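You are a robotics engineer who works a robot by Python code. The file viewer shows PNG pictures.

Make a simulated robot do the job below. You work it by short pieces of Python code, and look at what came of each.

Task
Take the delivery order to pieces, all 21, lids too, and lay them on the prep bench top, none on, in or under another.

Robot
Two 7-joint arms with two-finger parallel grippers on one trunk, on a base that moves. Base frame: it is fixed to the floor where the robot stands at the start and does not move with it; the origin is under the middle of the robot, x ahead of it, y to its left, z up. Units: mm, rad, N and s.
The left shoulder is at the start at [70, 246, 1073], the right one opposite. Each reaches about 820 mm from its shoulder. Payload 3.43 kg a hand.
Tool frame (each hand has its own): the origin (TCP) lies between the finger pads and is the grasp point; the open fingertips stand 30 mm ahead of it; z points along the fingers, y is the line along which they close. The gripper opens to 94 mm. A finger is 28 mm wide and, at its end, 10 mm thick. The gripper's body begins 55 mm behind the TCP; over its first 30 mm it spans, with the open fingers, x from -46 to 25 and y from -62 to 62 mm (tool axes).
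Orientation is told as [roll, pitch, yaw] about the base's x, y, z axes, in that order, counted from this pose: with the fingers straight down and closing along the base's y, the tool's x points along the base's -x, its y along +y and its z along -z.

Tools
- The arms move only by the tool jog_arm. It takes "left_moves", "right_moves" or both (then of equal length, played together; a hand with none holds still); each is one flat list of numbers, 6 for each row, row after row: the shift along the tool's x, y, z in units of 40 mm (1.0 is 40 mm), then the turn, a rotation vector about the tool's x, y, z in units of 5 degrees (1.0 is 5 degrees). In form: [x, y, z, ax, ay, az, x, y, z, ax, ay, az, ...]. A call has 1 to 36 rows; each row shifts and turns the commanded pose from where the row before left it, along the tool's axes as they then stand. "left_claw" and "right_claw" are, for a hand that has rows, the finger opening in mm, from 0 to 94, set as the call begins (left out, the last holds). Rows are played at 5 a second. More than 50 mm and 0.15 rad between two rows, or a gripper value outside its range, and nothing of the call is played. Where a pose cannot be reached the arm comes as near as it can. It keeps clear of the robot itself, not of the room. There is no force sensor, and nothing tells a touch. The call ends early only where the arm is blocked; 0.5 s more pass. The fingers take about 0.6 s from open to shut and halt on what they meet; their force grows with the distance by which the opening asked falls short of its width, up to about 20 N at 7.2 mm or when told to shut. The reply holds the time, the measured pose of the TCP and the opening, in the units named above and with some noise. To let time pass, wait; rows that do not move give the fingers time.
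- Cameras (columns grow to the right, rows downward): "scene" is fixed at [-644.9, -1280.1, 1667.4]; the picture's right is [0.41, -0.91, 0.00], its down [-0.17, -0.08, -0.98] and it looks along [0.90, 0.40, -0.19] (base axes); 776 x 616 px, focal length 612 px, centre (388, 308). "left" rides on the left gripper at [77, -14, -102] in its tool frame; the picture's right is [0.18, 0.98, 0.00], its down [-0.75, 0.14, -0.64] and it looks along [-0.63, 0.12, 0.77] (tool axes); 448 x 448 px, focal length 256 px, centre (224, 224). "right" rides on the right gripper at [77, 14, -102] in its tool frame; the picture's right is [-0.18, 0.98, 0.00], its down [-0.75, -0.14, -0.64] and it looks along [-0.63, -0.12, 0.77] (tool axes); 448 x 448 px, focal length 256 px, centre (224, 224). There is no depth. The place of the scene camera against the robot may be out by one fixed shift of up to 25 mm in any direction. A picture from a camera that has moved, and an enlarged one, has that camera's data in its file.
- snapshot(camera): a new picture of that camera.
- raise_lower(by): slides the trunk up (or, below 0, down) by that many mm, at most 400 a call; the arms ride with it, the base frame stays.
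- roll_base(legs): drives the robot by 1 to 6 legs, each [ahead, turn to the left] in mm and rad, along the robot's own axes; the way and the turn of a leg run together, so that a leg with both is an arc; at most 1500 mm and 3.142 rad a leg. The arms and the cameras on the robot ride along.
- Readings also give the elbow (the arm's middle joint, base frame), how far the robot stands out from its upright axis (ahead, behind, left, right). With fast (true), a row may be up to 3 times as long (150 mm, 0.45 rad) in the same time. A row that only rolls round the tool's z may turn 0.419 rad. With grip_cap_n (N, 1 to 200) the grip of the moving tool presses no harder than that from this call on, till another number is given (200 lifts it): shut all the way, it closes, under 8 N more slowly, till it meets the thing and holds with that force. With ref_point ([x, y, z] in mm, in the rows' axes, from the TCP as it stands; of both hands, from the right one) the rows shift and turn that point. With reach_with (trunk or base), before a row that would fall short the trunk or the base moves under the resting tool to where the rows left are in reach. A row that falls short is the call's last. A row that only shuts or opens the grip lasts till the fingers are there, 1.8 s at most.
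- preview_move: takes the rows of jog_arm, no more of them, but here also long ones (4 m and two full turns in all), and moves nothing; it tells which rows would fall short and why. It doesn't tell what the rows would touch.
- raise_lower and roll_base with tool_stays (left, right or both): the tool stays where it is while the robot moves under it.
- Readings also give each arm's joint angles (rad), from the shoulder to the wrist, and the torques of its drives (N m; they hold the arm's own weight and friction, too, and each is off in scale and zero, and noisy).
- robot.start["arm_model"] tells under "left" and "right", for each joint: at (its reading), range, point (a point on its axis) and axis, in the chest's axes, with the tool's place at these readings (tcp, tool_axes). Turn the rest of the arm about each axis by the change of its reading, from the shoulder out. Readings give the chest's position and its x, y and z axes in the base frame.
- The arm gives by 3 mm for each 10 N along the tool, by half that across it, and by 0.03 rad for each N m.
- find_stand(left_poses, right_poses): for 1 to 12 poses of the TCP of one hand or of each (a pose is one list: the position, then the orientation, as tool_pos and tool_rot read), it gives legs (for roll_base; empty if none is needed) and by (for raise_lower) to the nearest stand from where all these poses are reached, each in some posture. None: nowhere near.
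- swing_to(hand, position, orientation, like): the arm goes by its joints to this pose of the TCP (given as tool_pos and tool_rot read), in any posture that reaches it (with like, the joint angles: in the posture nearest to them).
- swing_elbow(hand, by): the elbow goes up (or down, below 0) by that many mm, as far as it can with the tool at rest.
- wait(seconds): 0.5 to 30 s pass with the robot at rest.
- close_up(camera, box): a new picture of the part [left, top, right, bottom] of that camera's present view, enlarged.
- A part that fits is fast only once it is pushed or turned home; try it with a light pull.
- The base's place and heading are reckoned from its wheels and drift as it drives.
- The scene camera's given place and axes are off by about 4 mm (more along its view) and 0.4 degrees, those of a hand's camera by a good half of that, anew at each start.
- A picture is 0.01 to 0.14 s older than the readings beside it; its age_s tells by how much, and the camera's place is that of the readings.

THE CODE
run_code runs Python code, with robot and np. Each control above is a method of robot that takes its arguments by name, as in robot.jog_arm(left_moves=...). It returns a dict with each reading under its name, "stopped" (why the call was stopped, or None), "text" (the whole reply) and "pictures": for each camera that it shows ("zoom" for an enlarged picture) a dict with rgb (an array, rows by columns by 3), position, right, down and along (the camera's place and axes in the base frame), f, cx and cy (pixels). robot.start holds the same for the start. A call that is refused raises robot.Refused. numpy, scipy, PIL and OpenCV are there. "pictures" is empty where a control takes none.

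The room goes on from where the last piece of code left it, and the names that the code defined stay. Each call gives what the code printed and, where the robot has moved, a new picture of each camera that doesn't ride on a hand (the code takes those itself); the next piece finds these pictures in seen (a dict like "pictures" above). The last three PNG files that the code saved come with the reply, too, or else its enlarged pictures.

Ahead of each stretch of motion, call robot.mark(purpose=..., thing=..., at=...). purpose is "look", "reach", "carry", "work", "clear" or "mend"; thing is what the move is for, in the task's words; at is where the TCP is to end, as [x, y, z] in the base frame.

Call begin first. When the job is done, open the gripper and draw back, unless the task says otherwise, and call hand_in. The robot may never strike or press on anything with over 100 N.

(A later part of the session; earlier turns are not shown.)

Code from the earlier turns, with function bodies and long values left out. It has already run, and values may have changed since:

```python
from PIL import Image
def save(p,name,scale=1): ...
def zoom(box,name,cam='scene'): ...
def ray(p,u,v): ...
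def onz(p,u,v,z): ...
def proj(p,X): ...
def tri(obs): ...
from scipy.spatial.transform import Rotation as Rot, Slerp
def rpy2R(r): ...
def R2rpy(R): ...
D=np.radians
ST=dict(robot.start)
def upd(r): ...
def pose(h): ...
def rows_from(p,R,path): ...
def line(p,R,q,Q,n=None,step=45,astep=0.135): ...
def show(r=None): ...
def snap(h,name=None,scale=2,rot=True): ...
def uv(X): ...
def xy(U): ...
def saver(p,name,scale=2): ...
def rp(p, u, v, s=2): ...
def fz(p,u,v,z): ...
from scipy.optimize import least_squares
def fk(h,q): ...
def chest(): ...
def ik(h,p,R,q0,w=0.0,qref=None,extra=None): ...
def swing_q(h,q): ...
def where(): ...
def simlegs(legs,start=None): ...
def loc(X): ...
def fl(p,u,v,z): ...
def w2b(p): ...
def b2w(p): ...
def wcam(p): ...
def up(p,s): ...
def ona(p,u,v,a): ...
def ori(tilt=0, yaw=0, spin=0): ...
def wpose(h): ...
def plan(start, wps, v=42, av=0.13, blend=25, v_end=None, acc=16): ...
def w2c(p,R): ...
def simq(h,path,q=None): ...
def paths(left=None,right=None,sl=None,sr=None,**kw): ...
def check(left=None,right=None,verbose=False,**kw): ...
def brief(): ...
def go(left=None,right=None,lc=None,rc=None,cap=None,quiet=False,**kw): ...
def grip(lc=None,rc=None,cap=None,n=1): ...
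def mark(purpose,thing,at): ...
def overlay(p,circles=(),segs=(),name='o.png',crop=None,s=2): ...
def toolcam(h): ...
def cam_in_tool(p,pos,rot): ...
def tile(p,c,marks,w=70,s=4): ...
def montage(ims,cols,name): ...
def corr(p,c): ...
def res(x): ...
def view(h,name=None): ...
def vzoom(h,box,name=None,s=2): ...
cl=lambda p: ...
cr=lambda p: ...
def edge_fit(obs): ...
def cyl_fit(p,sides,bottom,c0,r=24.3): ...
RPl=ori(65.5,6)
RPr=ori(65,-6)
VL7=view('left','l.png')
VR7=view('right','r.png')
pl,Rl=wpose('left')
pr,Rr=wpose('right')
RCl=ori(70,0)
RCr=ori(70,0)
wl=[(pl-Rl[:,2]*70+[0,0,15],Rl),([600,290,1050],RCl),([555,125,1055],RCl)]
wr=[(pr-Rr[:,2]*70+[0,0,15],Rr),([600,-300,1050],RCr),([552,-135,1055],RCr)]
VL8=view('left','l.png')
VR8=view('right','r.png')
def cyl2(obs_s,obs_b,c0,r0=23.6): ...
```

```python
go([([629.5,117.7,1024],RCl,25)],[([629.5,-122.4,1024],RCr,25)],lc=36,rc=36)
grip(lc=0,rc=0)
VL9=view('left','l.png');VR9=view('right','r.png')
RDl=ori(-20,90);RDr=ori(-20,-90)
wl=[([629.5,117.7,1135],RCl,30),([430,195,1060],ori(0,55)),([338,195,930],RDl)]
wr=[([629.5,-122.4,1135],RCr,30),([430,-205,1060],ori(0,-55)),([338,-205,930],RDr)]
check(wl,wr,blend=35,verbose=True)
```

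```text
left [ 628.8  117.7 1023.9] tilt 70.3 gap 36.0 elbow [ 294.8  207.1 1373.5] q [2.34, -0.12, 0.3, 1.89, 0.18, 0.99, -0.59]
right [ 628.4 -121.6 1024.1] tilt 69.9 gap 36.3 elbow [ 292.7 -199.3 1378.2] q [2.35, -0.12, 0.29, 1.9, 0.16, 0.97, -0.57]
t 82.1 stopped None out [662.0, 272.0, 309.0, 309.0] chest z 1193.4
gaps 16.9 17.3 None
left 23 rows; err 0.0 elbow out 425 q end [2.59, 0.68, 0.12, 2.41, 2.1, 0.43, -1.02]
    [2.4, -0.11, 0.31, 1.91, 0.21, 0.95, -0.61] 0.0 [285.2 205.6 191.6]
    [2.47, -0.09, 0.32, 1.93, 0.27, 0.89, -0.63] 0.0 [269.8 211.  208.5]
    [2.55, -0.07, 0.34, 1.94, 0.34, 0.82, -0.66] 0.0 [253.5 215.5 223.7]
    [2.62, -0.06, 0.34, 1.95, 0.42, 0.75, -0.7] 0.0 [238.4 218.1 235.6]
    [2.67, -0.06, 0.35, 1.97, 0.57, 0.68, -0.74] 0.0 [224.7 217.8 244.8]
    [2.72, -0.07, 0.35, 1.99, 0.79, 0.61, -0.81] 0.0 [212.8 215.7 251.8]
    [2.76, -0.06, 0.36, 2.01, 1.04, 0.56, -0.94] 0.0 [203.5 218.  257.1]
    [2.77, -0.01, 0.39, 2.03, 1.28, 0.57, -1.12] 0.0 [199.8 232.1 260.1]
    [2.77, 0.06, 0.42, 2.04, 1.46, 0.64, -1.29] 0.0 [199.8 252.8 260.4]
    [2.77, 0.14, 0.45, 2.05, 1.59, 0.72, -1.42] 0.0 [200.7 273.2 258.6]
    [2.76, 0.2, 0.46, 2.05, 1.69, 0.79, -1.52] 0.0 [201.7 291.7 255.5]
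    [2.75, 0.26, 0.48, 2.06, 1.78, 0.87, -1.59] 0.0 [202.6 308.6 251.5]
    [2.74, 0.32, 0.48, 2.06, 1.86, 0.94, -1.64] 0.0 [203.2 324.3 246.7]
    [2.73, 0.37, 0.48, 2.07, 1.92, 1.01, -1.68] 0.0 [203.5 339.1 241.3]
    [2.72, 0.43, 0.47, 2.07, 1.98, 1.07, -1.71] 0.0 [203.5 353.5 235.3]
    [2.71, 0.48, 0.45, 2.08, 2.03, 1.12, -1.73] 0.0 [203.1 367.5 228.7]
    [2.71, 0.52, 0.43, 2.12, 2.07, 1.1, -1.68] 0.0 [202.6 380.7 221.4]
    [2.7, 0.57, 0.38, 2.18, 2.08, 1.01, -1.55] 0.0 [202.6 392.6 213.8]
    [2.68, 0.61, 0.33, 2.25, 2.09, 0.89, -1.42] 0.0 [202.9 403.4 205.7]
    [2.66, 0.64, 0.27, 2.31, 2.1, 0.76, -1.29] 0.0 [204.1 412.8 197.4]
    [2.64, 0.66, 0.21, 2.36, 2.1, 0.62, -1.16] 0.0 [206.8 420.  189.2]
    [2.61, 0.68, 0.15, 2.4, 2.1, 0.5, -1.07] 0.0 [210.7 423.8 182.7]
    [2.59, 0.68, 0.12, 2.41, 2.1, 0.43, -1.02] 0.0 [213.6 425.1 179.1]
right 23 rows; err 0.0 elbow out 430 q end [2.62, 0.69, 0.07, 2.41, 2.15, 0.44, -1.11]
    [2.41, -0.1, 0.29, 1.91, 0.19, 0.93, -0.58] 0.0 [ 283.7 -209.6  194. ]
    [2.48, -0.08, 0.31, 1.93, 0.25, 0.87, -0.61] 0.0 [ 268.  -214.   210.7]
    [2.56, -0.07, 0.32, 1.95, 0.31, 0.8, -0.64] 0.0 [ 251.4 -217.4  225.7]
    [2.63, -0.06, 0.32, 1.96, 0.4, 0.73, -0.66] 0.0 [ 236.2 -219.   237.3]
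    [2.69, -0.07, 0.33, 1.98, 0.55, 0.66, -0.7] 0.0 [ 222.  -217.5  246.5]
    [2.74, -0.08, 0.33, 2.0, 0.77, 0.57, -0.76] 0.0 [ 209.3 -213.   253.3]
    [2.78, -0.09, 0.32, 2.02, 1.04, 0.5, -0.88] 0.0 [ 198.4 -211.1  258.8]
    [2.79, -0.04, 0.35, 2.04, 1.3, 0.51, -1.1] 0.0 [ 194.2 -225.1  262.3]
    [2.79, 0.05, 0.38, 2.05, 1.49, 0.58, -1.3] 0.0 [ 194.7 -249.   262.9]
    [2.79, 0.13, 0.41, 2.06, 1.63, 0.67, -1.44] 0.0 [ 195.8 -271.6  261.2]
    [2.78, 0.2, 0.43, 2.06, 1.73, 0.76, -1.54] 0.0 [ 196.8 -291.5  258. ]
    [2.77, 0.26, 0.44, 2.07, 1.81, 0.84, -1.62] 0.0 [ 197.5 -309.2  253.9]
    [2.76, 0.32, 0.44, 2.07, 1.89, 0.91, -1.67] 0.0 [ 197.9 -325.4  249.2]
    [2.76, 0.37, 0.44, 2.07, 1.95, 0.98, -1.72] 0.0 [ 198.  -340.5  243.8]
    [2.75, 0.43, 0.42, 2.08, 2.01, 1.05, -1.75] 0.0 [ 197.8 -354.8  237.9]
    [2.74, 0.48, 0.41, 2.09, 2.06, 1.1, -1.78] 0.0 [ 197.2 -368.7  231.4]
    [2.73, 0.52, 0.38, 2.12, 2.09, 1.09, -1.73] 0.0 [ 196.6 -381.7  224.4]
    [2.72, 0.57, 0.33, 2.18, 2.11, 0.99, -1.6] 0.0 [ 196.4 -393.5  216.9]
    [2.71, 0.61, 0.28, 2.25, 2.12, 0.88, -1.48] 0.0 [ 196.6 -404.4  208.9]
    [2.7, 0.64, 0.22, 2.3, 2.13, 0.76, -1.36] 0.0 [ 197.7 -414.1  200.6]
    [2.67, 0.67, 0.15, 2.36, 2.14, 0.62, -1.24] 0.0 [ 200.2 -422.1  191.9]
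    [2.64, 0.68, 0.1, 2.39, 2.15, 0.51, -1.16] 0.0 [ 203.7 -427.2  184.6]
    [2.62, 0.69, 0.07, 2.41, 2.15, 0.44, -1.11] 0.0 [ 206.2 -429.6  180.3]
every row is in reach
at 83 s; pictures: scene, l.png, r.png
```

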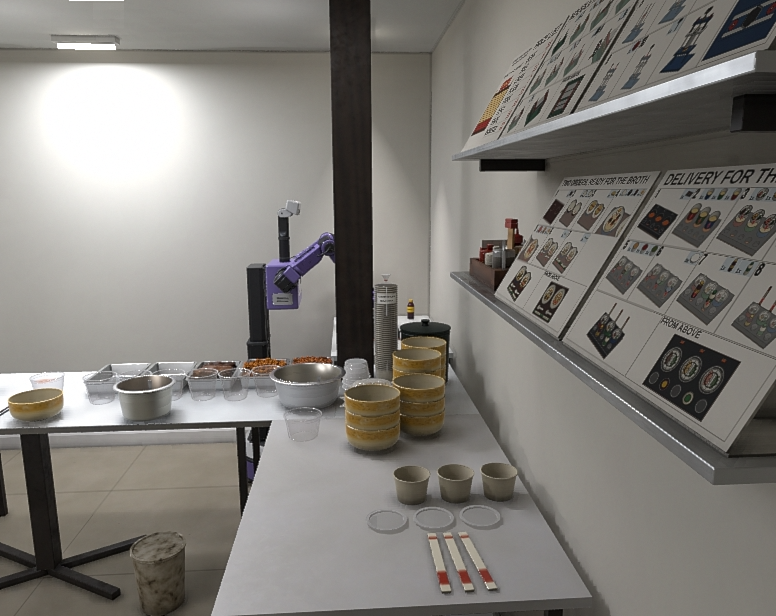

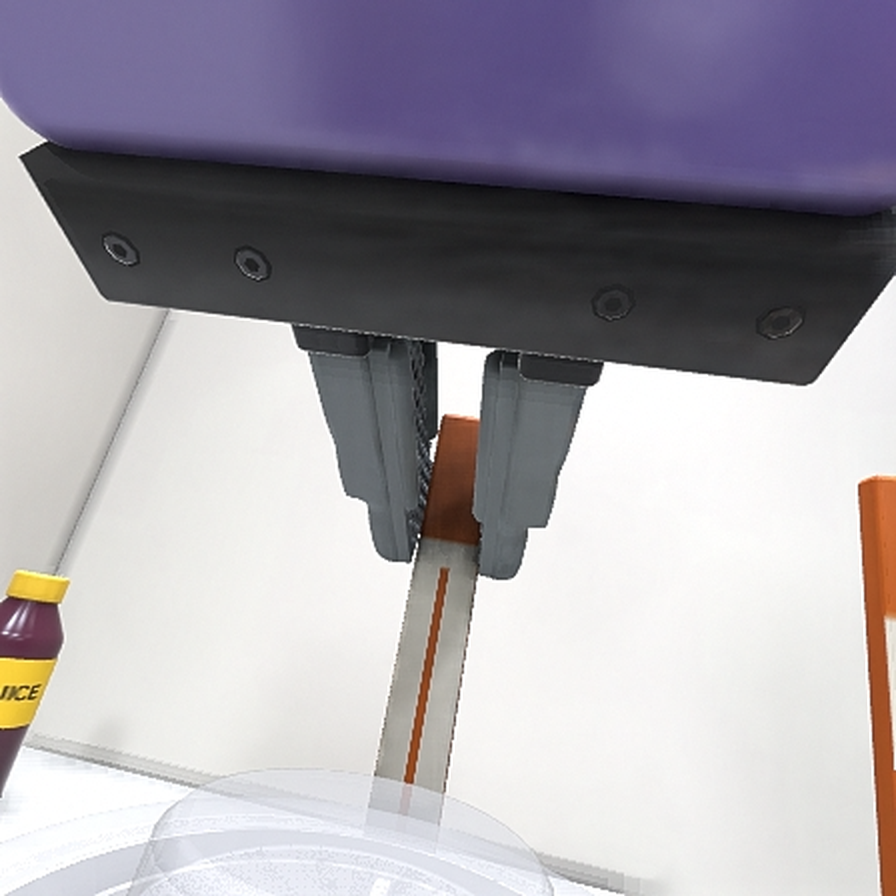

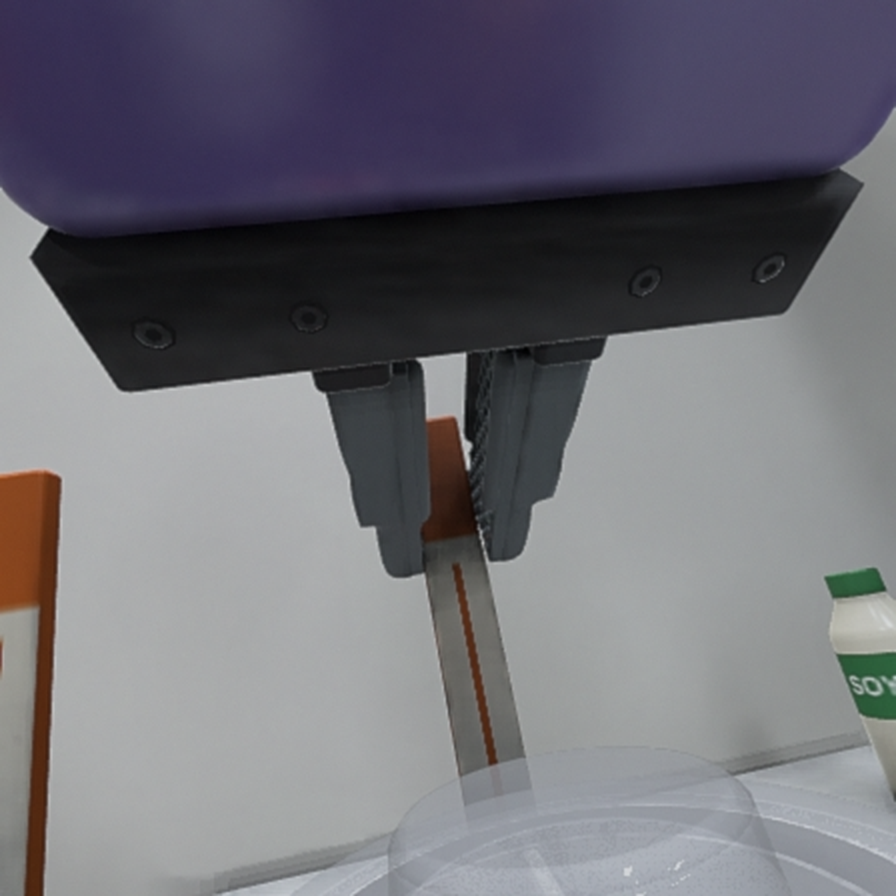

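```python
RDl=ori(-20,-90)
wl=[([629.5,117.7,1135],RCl,30),([450,90,1070],ori(0,-50)),([345,35,930],RDl)]
wr=[([629.5,-122.4,1135],RCr,30),([440,-215,1060],ori(0,-50)),([345,-210,930],RDr)]
check(wl,wr,blend=35,verbose=False)
for x in simq('left',paths(wl,wr,blend=35)['left'])[::2]: print(np.round(x[0],2).tolist(),x[2])
```

```text
left 23 rows; err 0.0 elbow out 221 q end [2.5, -0.38, 0.69, 1.95, -0.3, -0.94, -0.09]
right 23 rows; err 0.0 elbow out 429 q end [2.62, 0.69, 0.06, 2.38, 2.2, 0.46, -1.18]
every row is in reach
[2.4, -0.11, 0.31, 1.91, 0.21, 0.95, -0.61] [285.  205.7 191.8]
[2.55, -0.07, 0.34, 1.94, 0.34, 0.82, -0.67] [253.  215.6 224.1]
[2.68, -0.05, 0.34, 1.97, 0.48, 0.63, -0.74] [223.6 221.4 245.9]
[2.79, -0.1, 0.3, 2.02, 0.65, 0.29, -0.79] [195.8 207.7 259.6]
[2.88, -0.23, 0.23, 2.02, 0.74, -0.09, -0.71] [170.8 173.6 263.2]
[2.91, -0.3, 0.2, 2.0, 0.72, -0.42, -0.61] [159.8 153.9 261. ]
[2.91, -0.34, 0.2, 1.96, 0.68, -0.7, -0.54] [159.6 144.3 257.4]
[2.88, -0.36, 0.23, 1.91, 0.65, -0.95, -0.48] [166.3 137.8 252.3]
[2.84, -0.38, 0.31, 1.92, 0.55, -1.02, -0.48] [174.6 130.1 245.5]
[2.77, -0.38, 0.46, 1.96, 0.28, -0.92, -0.42] [190.5 126.2 236.1]
[2.63, -0.38, 0.61, 1.97, -0.07, -0.9, -0.24] [219.6 122.8 216.9]
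[2.5, -0.38, 0.69, 1.95, -0.3, -0.94, -0.09] [243.9 121.1 196.8]
at 83 s; pictures: scene
```

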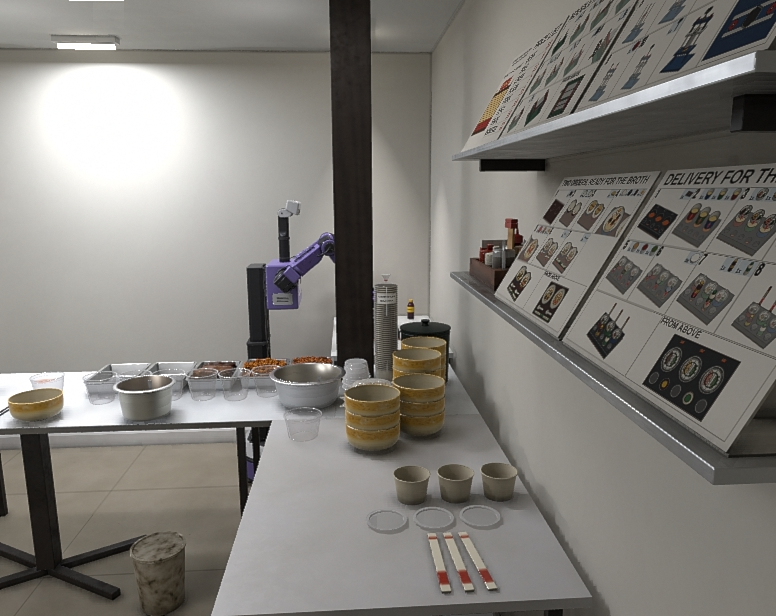

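```python
mark('carry','the outer two chopsticks',[338,-210,886])
go([([629.5,117.7,1046],RCl,15)],[([629.5,-122.4,1046],RCr,15)],v_end=15)
VL10=view('left');VR10=view('right')
def pair(a,b,name='p.png'):
    Image.fromarray(np.hstack([a['rgb'],b['rgb']])).save(name)
pair(VL10,VR10)
print(ona(VL10,*proj(VL9,[565,117,962]),565))
```

```text
left [ 631.1  119.1 1046.8] tilt 69.8 gap 16.8 elbow [ 283.8  210.6 1388.9] q [2.41, -0.1, 0.31, 1.91, 0.21, 0.92, -0.61]
right [ 629.4 -121.1 1044.5] tilt 69.7 gap 17.3 elbow [ 281.4 -205.  1390.5] q [2.41, -0.11, 0.3, 1.92, 0.21, 0.92, -0.59]
t 83.7 stopped None out [664.0, 272.0, 309.0, 309.0] chest z 1193.3
[565.  118.5 984.5]
at 84 s; pictures: scene, p.png
```

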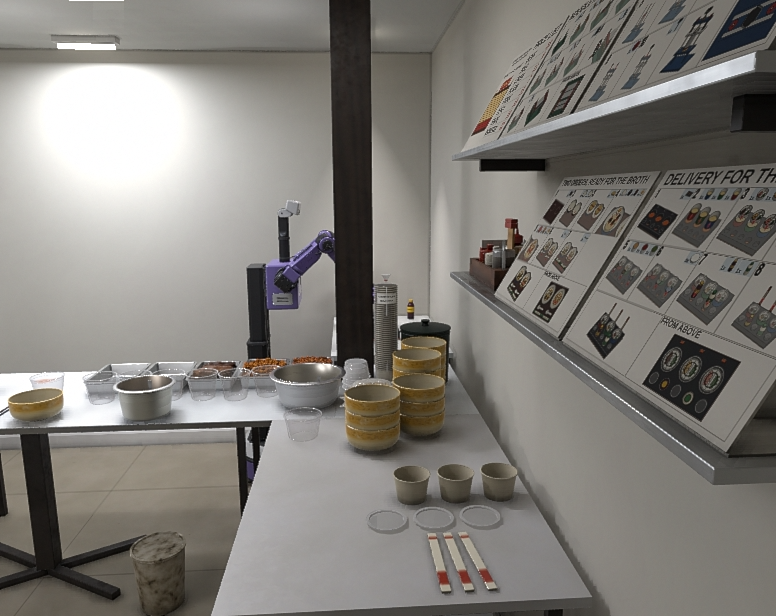

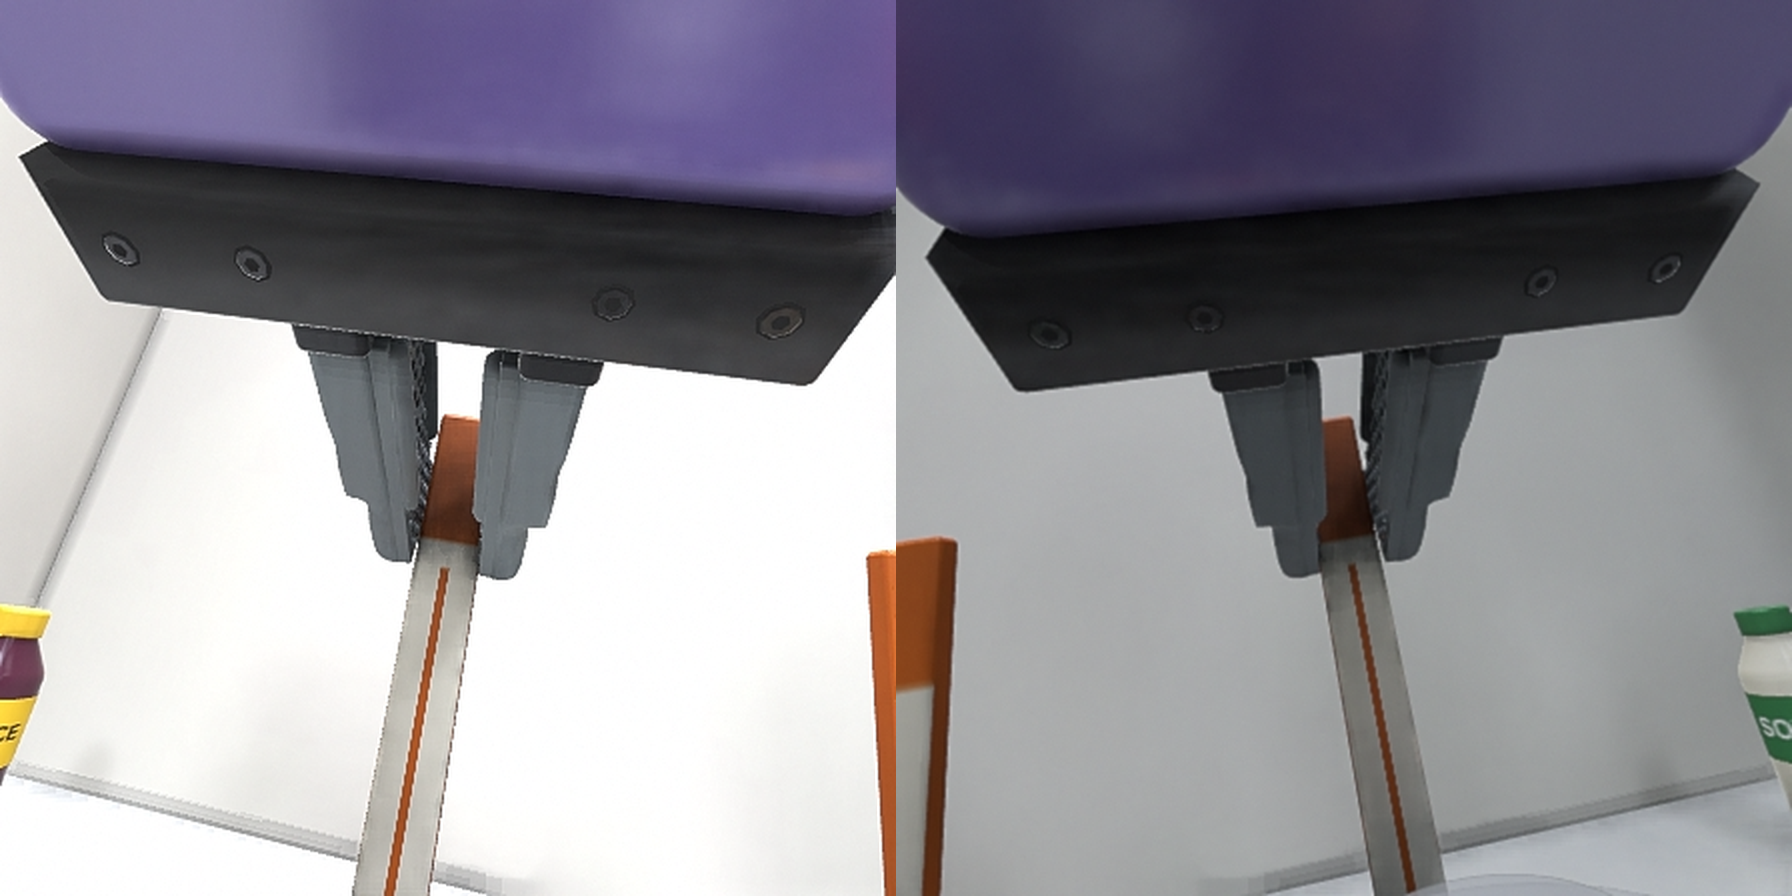

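```python
CMD={}
wpose_meas=wpose
def wpose(h): return CMD[h] if h in CMD else wpose_meas(h)
def brief():
    for h in('left','right'):
        p,R=wpose_meas(h);z=R[:,2];e=p-wpose(h)[0]
        print(h,p,'off',e,'tilt',round(np.degrees(np.arccos(np.clip(-z[2],-1,1))),1),'gap',ST[h+'_finger_gap'],'elbow',b2w(ST[h+'_elbow']).round(),'q',np.round(ST[h+'_joint angles'],2).tolist())
    print('t',ST['time_s'],'stopped',ST['stopped'],'out',ST['stands out'],'chest z',ST['chest position'][2])
def go(left=None,right=None,lc=None,rc=None,cap=None,quiet=False,free=True,**kw):
    P=paths(left,right,**kw);n=len(next(iter(P.values())))
    rows={h:rows_from(*wpose(h),P[h]) for h in P}
    for h,c in(('left',lc),('right',rc)):
        if c is not None and h not in rows: rows[h]=[0.]*6*n
    for i in range(0,n,36):
        a={h+'_moves':rows[h][i*6:(i+36)*6] for h in rows}
        if lc is not None:a['left_claw']=lc
        if rc is not None:a['right_claw']=rc
        if cap is not None:a['grip_cap_n']=cap
        r=upd(robot.jog_arm(**a))
        if r['stopped']:
            CMD.clear();print('STOPPED',r['stopped']);brief();raise RuntimeError(r['text'])
    for h in P: CMD[h]=P[h][-1]
    if not quiet: brief()
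    if free:
        for h in P:
            p,R=CMD[h];pm,Rm=wpose_meas(h)
            CMD[h]=(p+0.3*(pm-p),R@Rot.from_rotvec(0.3*Rot.from_matrix(R.T@Rm).as_rotvec()).as_matrix())
    return r
CMD['left']=(np.array([630.5,118.5,1046.4]),RCl);CMD['right']=(np.array([629.5,-121.6,1045.2]),RCr)
wl[0]=([630.5,118.5,1135],RCl,30)
go(wl,wr,blend=35)
VL11=view('left');VR11=view('right');pair(VL11,VR11)
```

```text
left [345.5  34.3 929.9] off [ 0.5 -0.7 -0.1] tilt 20.2 gap 0.0 elbow [ 271.  154. 1381.] q [2.4, -0.26, 0.73, 1.95, -0.48, -1.04, 0.08]
right [ 343.  -210.4  928.9] off [-2.  -0.4 -1.1] tilt 20.1 gap 0.2 elbow [ 207. -419. 1381.] q [2.63, 0.64, 0.05, 2.39, 2.3, 0.42, -1.24]
t 88.7 stopped None out [399.0, 272.0, 313.0, 495.0] chest z 1192.4
at 89 s; pictures: scene, p.png
```

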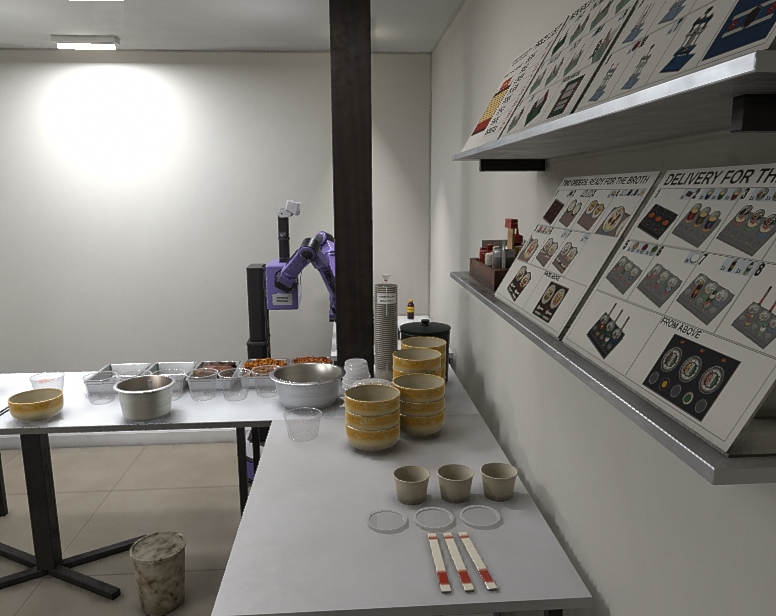

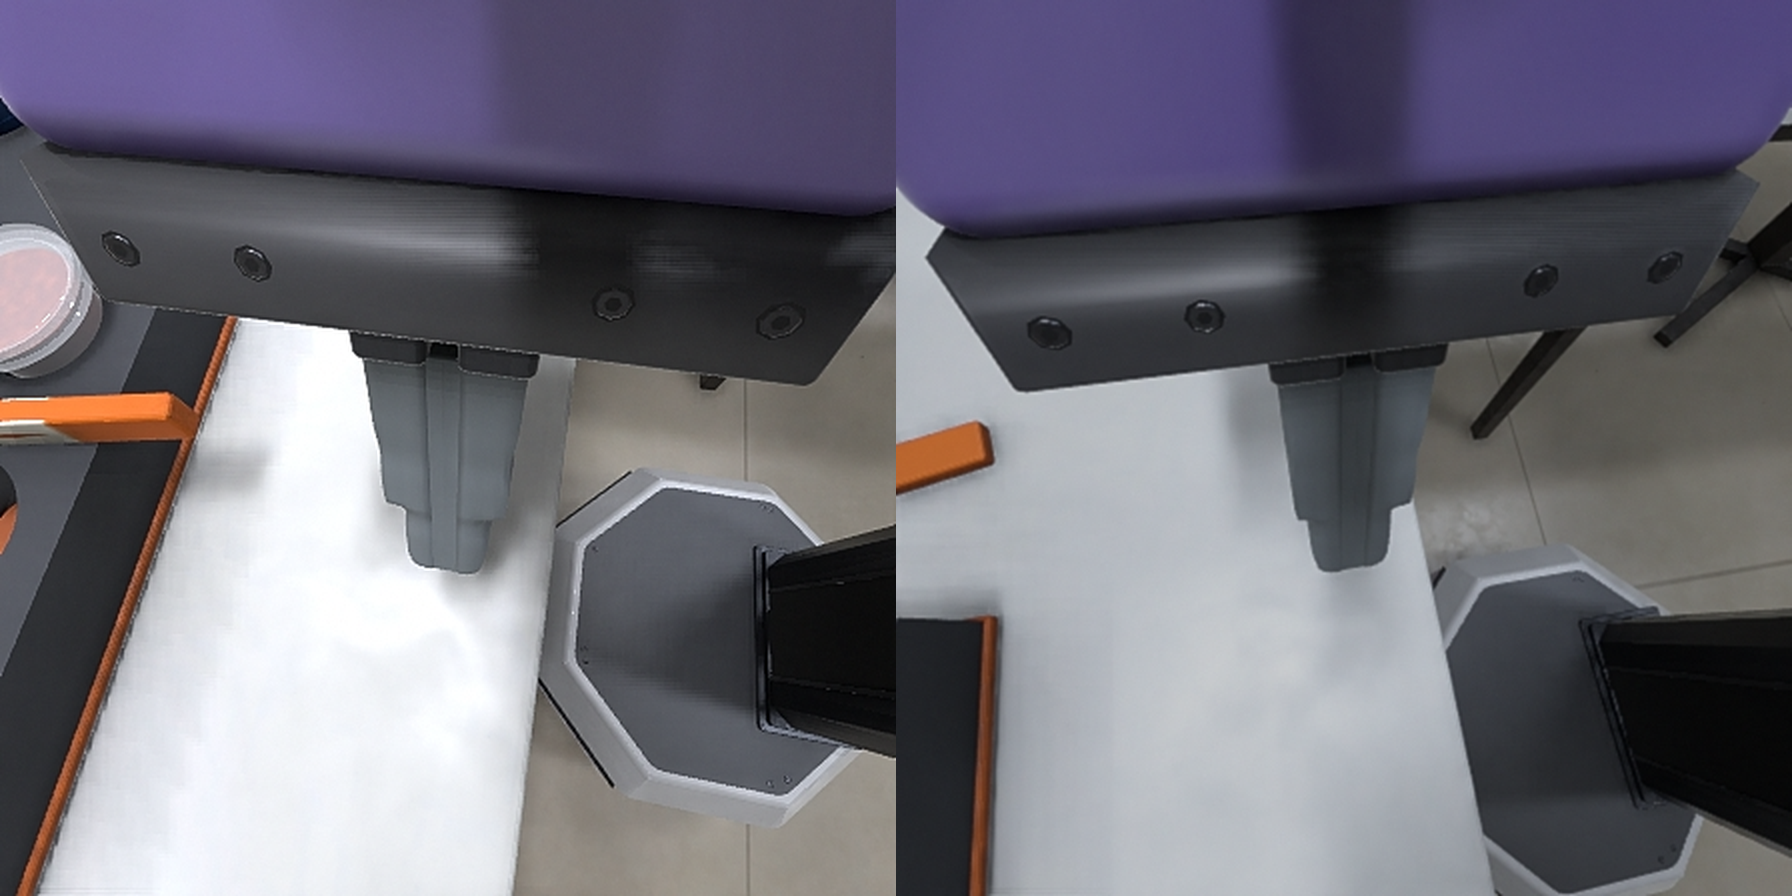

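```python
print('bench front',onz(VL11,572,370,851),onz(VL11,514,890,851),onz(VR11,1417-896,520,851),onz(VR11,1490-896,890,851))
print('carrier',onz(VL11,237,322,855),onz(VL11,27,893,855),onz(VR11,997-896,617,855),onz(VR11,990-896,893,855))
print('right stick end',onz(VR11,985-896,440,858))
wl=[([360,60,1030],ori(-10,-65)),([500,130,1130],ori(10,-10))]
wr=[([350,-220,1030],ori(-10,-65)),([480,-230,1120],ori(10,5))]
check(wl,wr,blend=40)
```

```text
bench front [309.5 -39.  851. ] [310.4 145.  851. ] [ 310.7 -205.8  851. ] [313.4 -83.4 851. ]
carrier [461.3 -40.  855. ] [461.8 174.3 855. ] [ 467.8 -194.3  855. ] [ 465.5 -113.4  855. ]
right stick end [ 474.3 -262.1  858. ]
left 15 rows; err 0.0 elbow out 271 q end [2.8, 0.12, 0.4, 1.82, -0.05, -1.05, 0.62]
right 15 rows; err 0.0 elbow out 418 q end [2.8, 0.59, 0.42, 1.97, 1.98, 1.2, -2.91]
every row is in reach
at 89 s; pictures: scene
```

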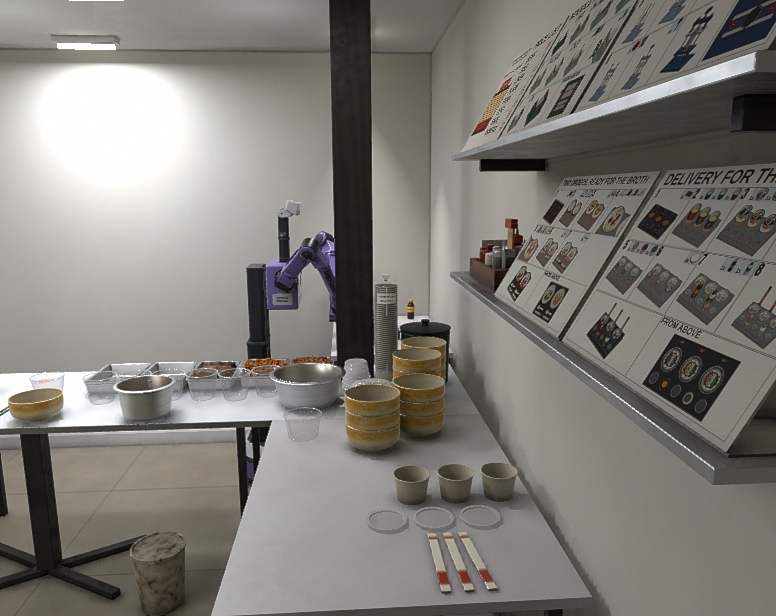

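```python
wl=[([350,45,1030],ori(-12,-70)),([520,75,1120],ori(5,-5))]
check(wl,None,blend=40)
mark('mend','the slipped chopstick',[520,75,1120])
go(wl,None,lc=60,blend=40)
VL12=view('left','l.png')
```

```text
left 14 rows; err 0.0 elbow out 235 q end [2.65, -0.03, 0.45, 1.59, 0.09, -1.2, 0.77]
every row is in reach
left [ 519.9   76.4 1120.6] off [-0.1  1.4  0.6] tilt 4.7 gap 60.2 elbow [ 226.  223. 1434.] q [2.65, -0.03, 0.45, 1.59, 0.09, -1.2, 0.77]
right [ 343.2 -210.1  929. ] off [-1.2 -0.  -0.7] tilt 20.1 gap 0.2 elbow [ 209. -417. 1378.] q [2.62, 0.64, 0.05, 2.39, 2.3, 0.42, -1.24]
t 92.2 stopped None out [563.0, 272.0, 309.0, 494.0] chest z 1192.7
at 92 s; pictures: scene, l.png
```

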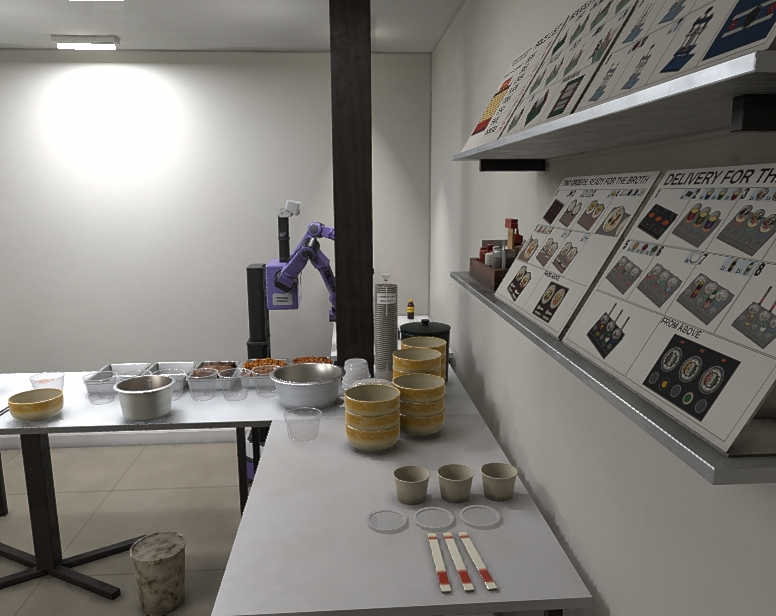

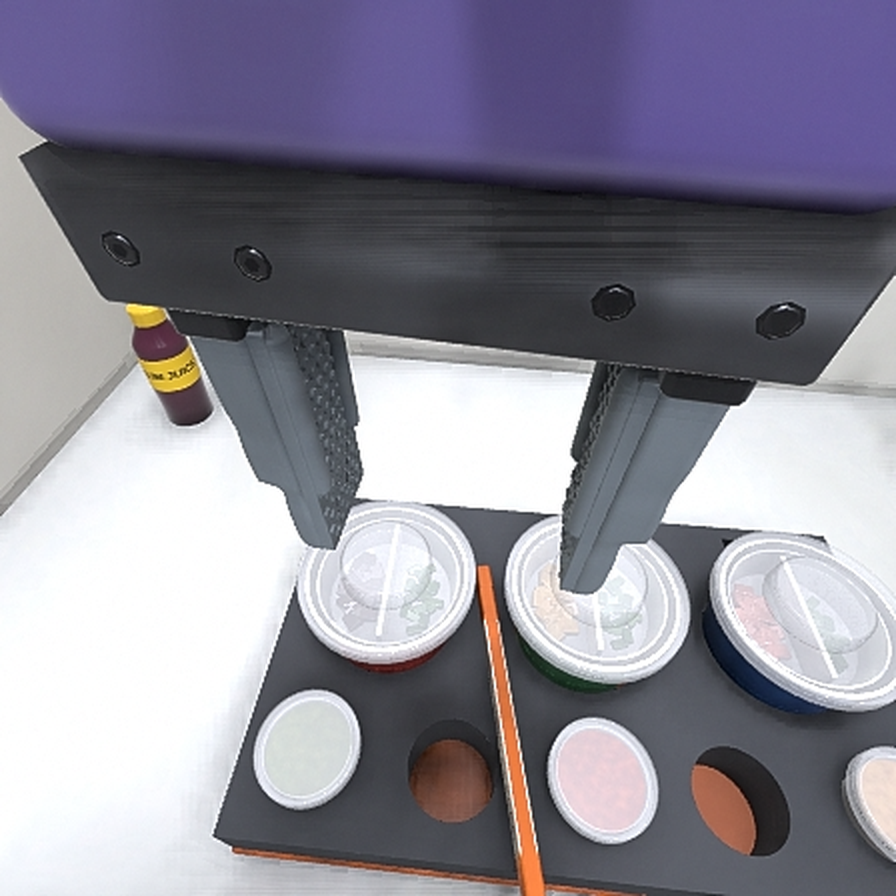

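```python
Z1=vzoom('left',[230,470,660,896],'z1.png');Z2=vzoom('left',[490,480,896,896],'z2.png')
def circ(p,pts,z):
    X=np.array([onz(p,u,v,z)[:2] for u,v in pts])
    s=least_squares(lambda x:np.linalg.norm(X-x[:2],axis=1)-x[2],np.r_[X.mean(0),30]);return s.x,round(float(np.abs(s.fun).max()),1)
print('far end',onz(VL12,485,568,915),'near',onz(VL12,533,890,915))
print('near end from side',onz(VL11,168,393,915),onz(VL11,2,399,915),onz(VL11,195,437,898))
print('carrier',onz(VL12,214,837,898),onz(VL12,700,890,898),onz(VL12,826,536,898),onz(VL12,360,499,898))
```

```text
far end [618.7  57.9 915. ] near [457.7  29.7 915. ]
near end from side [434.4  22.2 915. ] [485.7  31.8 915. ] [432.6  29.5 898. ]
carrier [464.1 183.4 898. ] [466.6 -51.2 898. ] [ 684.  -197.7  898. ] [680.8 157.7 898. ]
at 92 s; pictures: z1.png, z2.png
```

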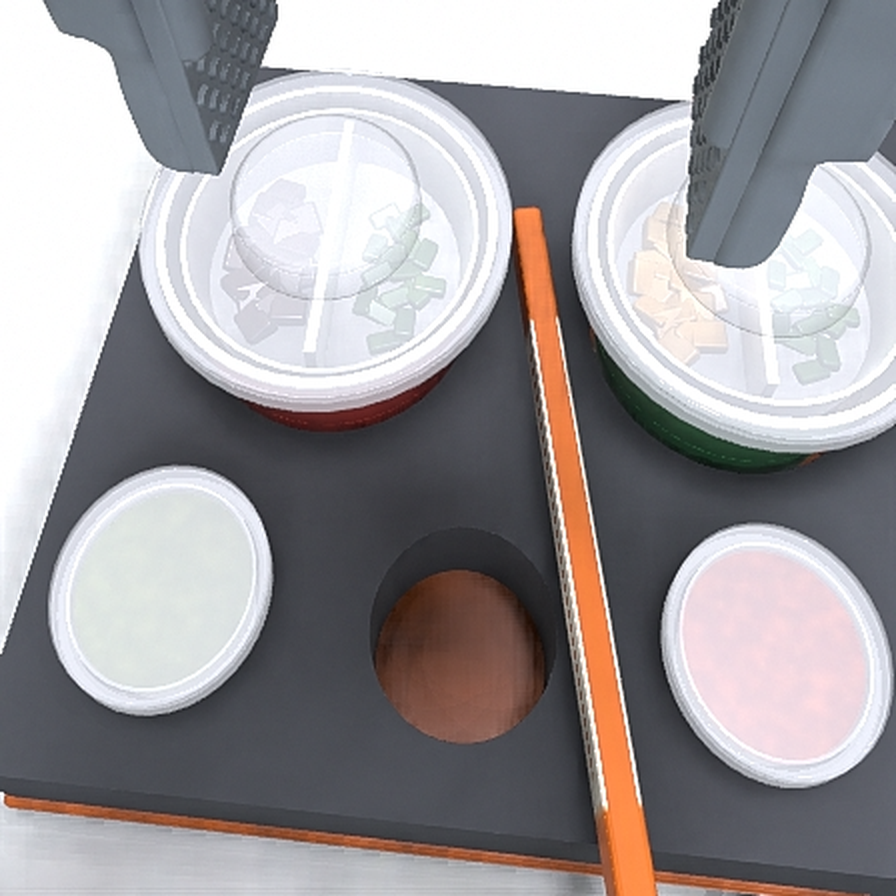

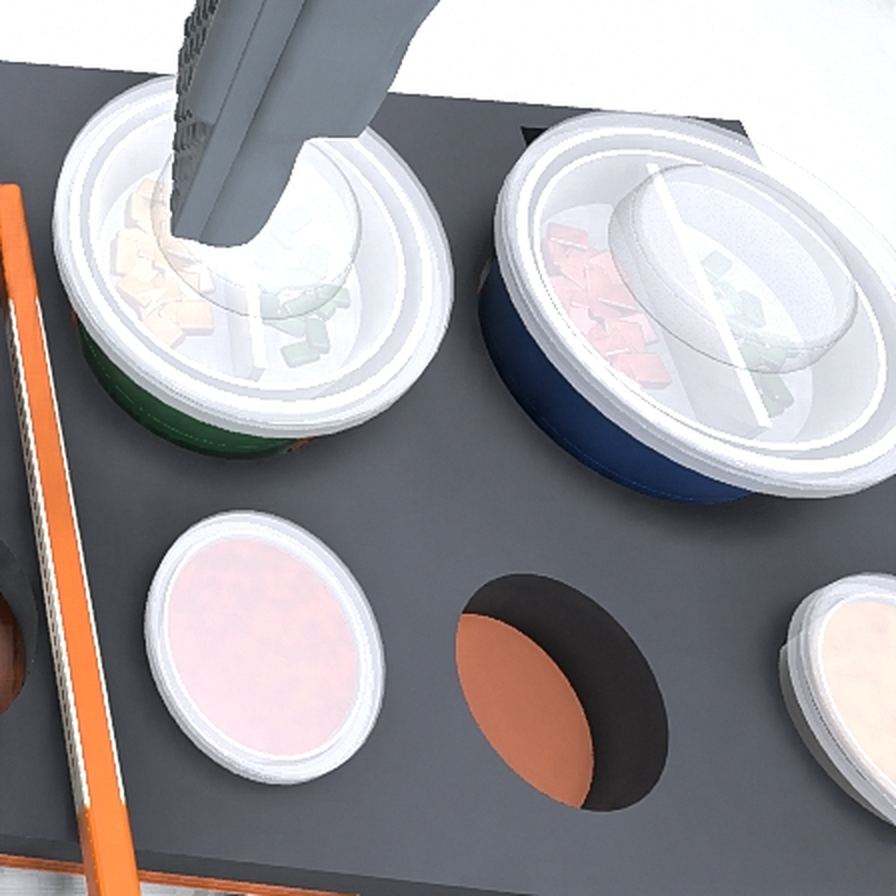

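```python
print('red lid',circ(Z1,[(141,235),(330,72),(513,232),(470,125),(175,335),(330,408),(470,350)],946))
print('red knob',circ(Z1,[(230,195),(330,114),(418,195)],961),circ(Z1,[(240,245),(330,299),(410,255),(280,288)],948))
print('green lid',circ(Z2,[(53,230),(100,112),(165,76),(430,200),(454,290),(400,400),(280,438),(110,360)],945))
print('blue lid',circ(Z2,[(495,205),(540,132),(620,112),(760,165),(880,255),(820,497),(660,440),(530,320)],945))
print('cupL',circ(Z1,[(49,610),(180,465),(273,580),(145,715),(90,505),(240,660)],919))
print('cupM',circ(Z2,[(145,620),(240,510),(385,675),(290,784),(340,560),(185,730)],919))
print('cupR',circ(Z2,[(787,640),(810,595),(875,574),(893,805),(825,745)],919))
print('wells',circ(Z1,[(371,630),(465,527),(557,630),(465,743)],898),circ(Z2,[(456,650),(525,573),(668,730),(615,811)],898))
print('dividers',[onz(Z1,u,v,940) for u,v in[(349,122),(309,352)]],[onz(Z2,u,v,940) for u,v in[(250,280),(259,365),(651,165),(764,425)]])
print('stick',[onz(Z1,u,v,915) for u,v in[(516,210),(540,208),(607,810),(640,808)]])
```

```text
red lid (array([591. , 115.7,  52.7]), 1.5)
red knob (array([591.3, 116.7,  25.7]), 0.0) (array([592.5, 116. ,  26.5]), 0.2)
green lid (array([593.7,  -5.4,  53.7]), 1.0)
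blue lid (array([ 592.1, -124.4,   52.3]), 2.5)
cupL (array([503.4, 144.1,  27.2]), 0.5)
cupM (array([504.1,  -5.2,  27.2]), 0.2)
cupR (array([ 505.8, -151.3,   25.8]), 1.2)
wells (array([505.2,  69.1,  24. ]), 0.1) (array([506.1, -81.4,  24.1]), 0.1)
dividers [array([629.6, 117.3, 940. ]), array([554.9, 115.7, 940. ])] [array([582.3,  -5.9, 940. ]), array([559.2,  -5.7, 940. ]), array([ 631.2, -127.3,  940. ]), array([ 556.7, -128. ,  940. ])]
stick [array([619.1,  62.9, 915. ]), array([620.6,  55.2, 915. ]), array([469.6,  34.8, 915. ]), array([470.7,  27.5, 915. ])]
at 92 s; pictures: none, as the robot has not moved
```

```python
ZB=851.0
OB={'carrier':('box',462,686,-199,186,ZB,898),'bench':('box',311,925,-493,472,0,ZB),'wallL':('box',-500,1000,486,900,0,2500),'wallB':('box',935,1200,-900,900,0,2500),
 'post':('box',340,560,-760,-572,0,2500),'juice':('cyl',810,369,24,ZB,982),'milk':('cyl',814,-376,24,ZB,982),'stickM':('box',650,660,-11,7,ZB,1048)}
TUB={'red':np.array([592,116.2]),'green':np.array([593,-5.2]),'blue':np.array([593,-126.])}
CUP={'L':np.array([503.5,144.3]),'M':np.array([504,-5.2]),'R':np.array([505.5,-154.])}
for k,c in TUB.items():
    OB['tub_'+k]=('cyl',*c,49,ZB,944);OB['lid_'+k]=('cyl',*c,54,939,949);OB['knob_'+k]=('cyl',*c,26.5,948,963)
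for k,c in CUP.items():
    OB['cup_'+k]=('cyl',*c,23.5,ZB,915);OB['clid_'+k]=('cyl',*c,27.5,911,921)
def sdf(o,P):
    if o[0]=='box':
        lo=np.array(o[1::2]);hi=np.array(o[2::2]);d=np.maximum(lo-P,P-hi)
    else:
        d=np.c_[np.hypot(P[:,0]-o[1],P[:,1]-o[2])-o[3],np.maximum(o[4]-P[:,2],P[:,2]-o[5])]
    return np.linalg.norm(np.maximum(d,0),axis=1)+np.minimum(d.max(1),0)
def boxpts(x0,x1,y0,y1,z0,z1,s=6):
    g=[np.linspace(a,b,max(2,int(abs(b-a)/s)+2)) for a,b in((x0,x1),(y0,y1),(z0,z1))]
    P=np.array(np.meshgrid(*g)).reshape(3,-1).T
    m=np.zeros(len(P),bool)
    for i in range(3): m|=(P[:,i]==g[i][0])|(P[:,i]==g[i][-1])
    return P[m]
def cylpts(c,r,z0,z1,s=6):
    t=np.linspace(0,2*np.pi,int(6.3*r/s)+1)[:-1];out=[]
    for z in np.linspace(z0,z1,max(2,int(abs(z1-z0)/s)+2)): out.append(np.c_[c[0]+r*np.cos(t),c[1]+r*np.sin(t),np.full(len(t),z)])
    return np.vstack(out)
def handpts(h,g):
    f=[]
    for s in(1,-1):
        f+=[boxpts(-14,14,s*g/2,s*(g/2+10),12,30,4),boxpts(-16,16,s*g/2,s*(g/2+15),-55,12)]
    sy=-1 if h=='left' else 1
    return {'fingers':np.vstack(f),'body':np.vstack([boxpts(-46,25,-62,62,-85,-55,10),boxpts(-48,45,-58,58,-135,-85,12),cylpts((0,0),52,-240,-135,15)]),'camera':boxpts(62,112,sy*16-24,sy*16+24,-142,-92,10)}
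def clear(h,path,g,held=None,skip=(),skip_held=(),thr=12):
    parts=handpts(h,g)
    if held is not None: parts['held']=held
    res={};full=[wpose(h)]+list(path);dense=[]
    for (p,R),(q,Q) in zip(full[:-1],full[1:]): dense+=line(p,R,q,Q,n=3)
    for i,(p,R) in enumerate(dense):
        for n,P in parts.items():
            W=P@R.T+p
            for k,o in OB.items():
                if k in skip or (n=='held' and k in skip_held): continue
                d=sdf(o,W).min()
                if d<res.get((n,k),(1e9,))[0]: res[(n,k)]=(d,i//3)
    print(h,'close:',{f'{n}-{k}':(round(float(d),1),i) for (n,k),(d,i) in res.items() if d<thr})
def to_tool(W,p,R): return (np.array(W)-p)@R
RS=ori(0,10.5)
w=[([464,30.1,990],RS),([464,30.1,930.5],RS,20)]
check(w);clear('left',paths(w)['left'],20)
```

```text
left 8 rows; err 0.0 elbow out 216 q end [2.39, -0.31, 0.39, 1.71, 0.09, -0.74, 0.95]
every row is in reach
left close: {'fingers-carrier': (2.5, 7), 'fingers-cup_M': (3.5, 7), 'fingers-clid_M': (-2.5, 7)}
at 92 s; pictures: scene
```

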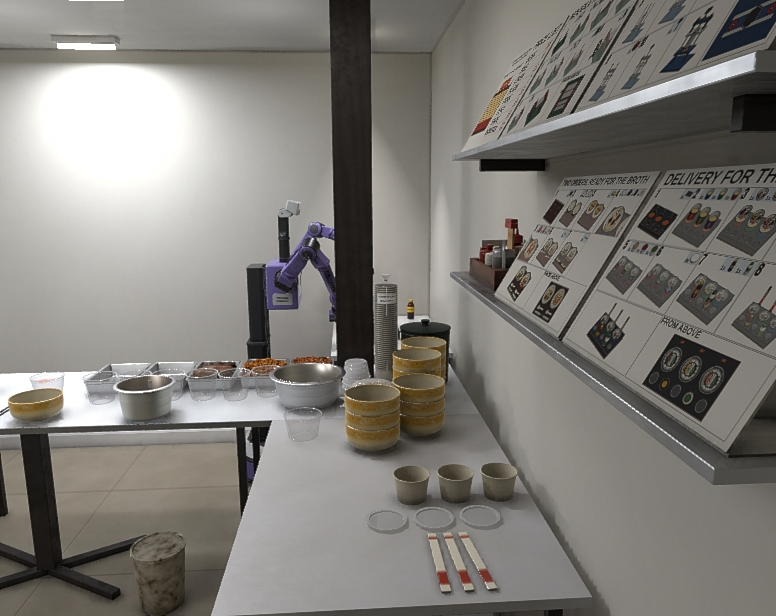

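```python
w=[([452,28.4,990],RS),([452,28.4,930],RS,20)]
clear('left',paths(w)['left'],22)
mark('mend','the slipped chopstick',[452,28,930])
go(w,lc=22)
a=view('left')
grip(lc=0)
b=view('left');pair(a,b)
```

```text
left close: {'fingers-carrier': (2.0, 7), 'fingers-cup_M': (10.3, 7), 'fingers-clid_M': (5.9, 7)}
left [450.7  25.8 930.6] off [-1.3 -2.6  0.6] tilt 0.2 gap 22.3 elbow [ 281.  164. 1375.] q [2.38, -0.24, 0.46, 1.75, -0.08, -0.73, 1.09]
right [ 343.2 -210.1  929. ] off [-1.2 -0.  -0.7] tilt 20.1 gap 0.2 elbow [ 210. -416. 1382.] q [2.63, 0.64, 0.05, 2.39, 2.3, 0.42, -1.24]
t 94.3 stopped None out [512.0, 272.0, 312.0, 494.0] chest z 1192.3
gaps 8.1 0.2 None
at 95 s; pictures: scene, p.png
```

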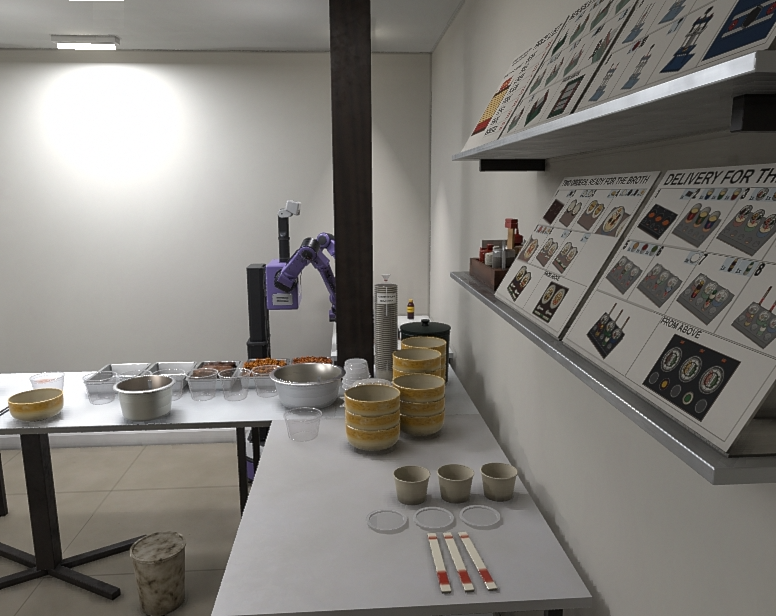

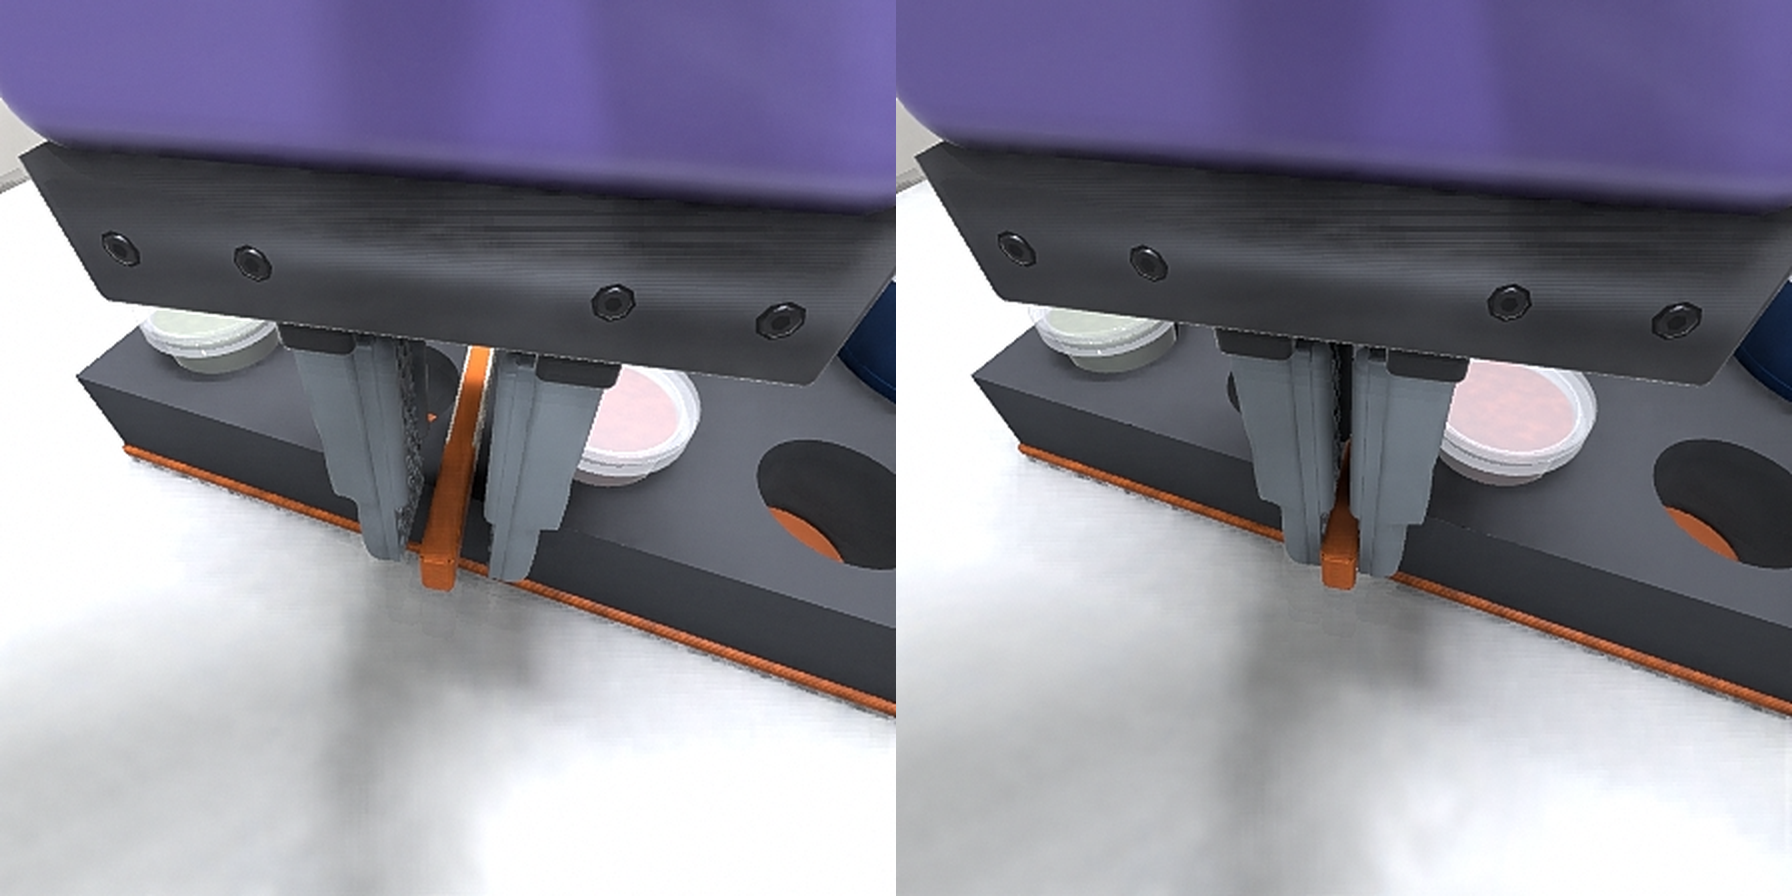

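```python
held=boxpts(-170,19,-4,4,15,32,4)
p,R=wpose('left');u=np.array([np.cos(D(10.5)),np.sin(D(10.5)),0])
w=[(p+[0,0,6],RS,10),(p-u*100+[0,0,10],RS,30),([345,12,975],ori(0,18)),([345,25,965],ori(0,88)),([345,30,884],ori(0,90),25)]
check(w,blend=14);clear('left',paths(w,blend=14)['left'],8,held)
```

```text
left 19 rows; err 0.0 elbow out 165 q end [2.47, -0.38, 0.53, 2.07, -0.12, -0.37, 2.51]
every row is in reach
left close: {'fingers-carrier': (4.0, 0), 'fingers-bench': (3.0, 18), 'fingers-clid_M': (11.6, 0), 'held-carrier': (2.0, 0), 'held-bench': (1.0, 18), 'held-tub_red': (8.6, 1), 'held-tub_green': (4.9, 0), 'held-clid_M': (10.3, 0)}
at 95 s; pictures: scene
```

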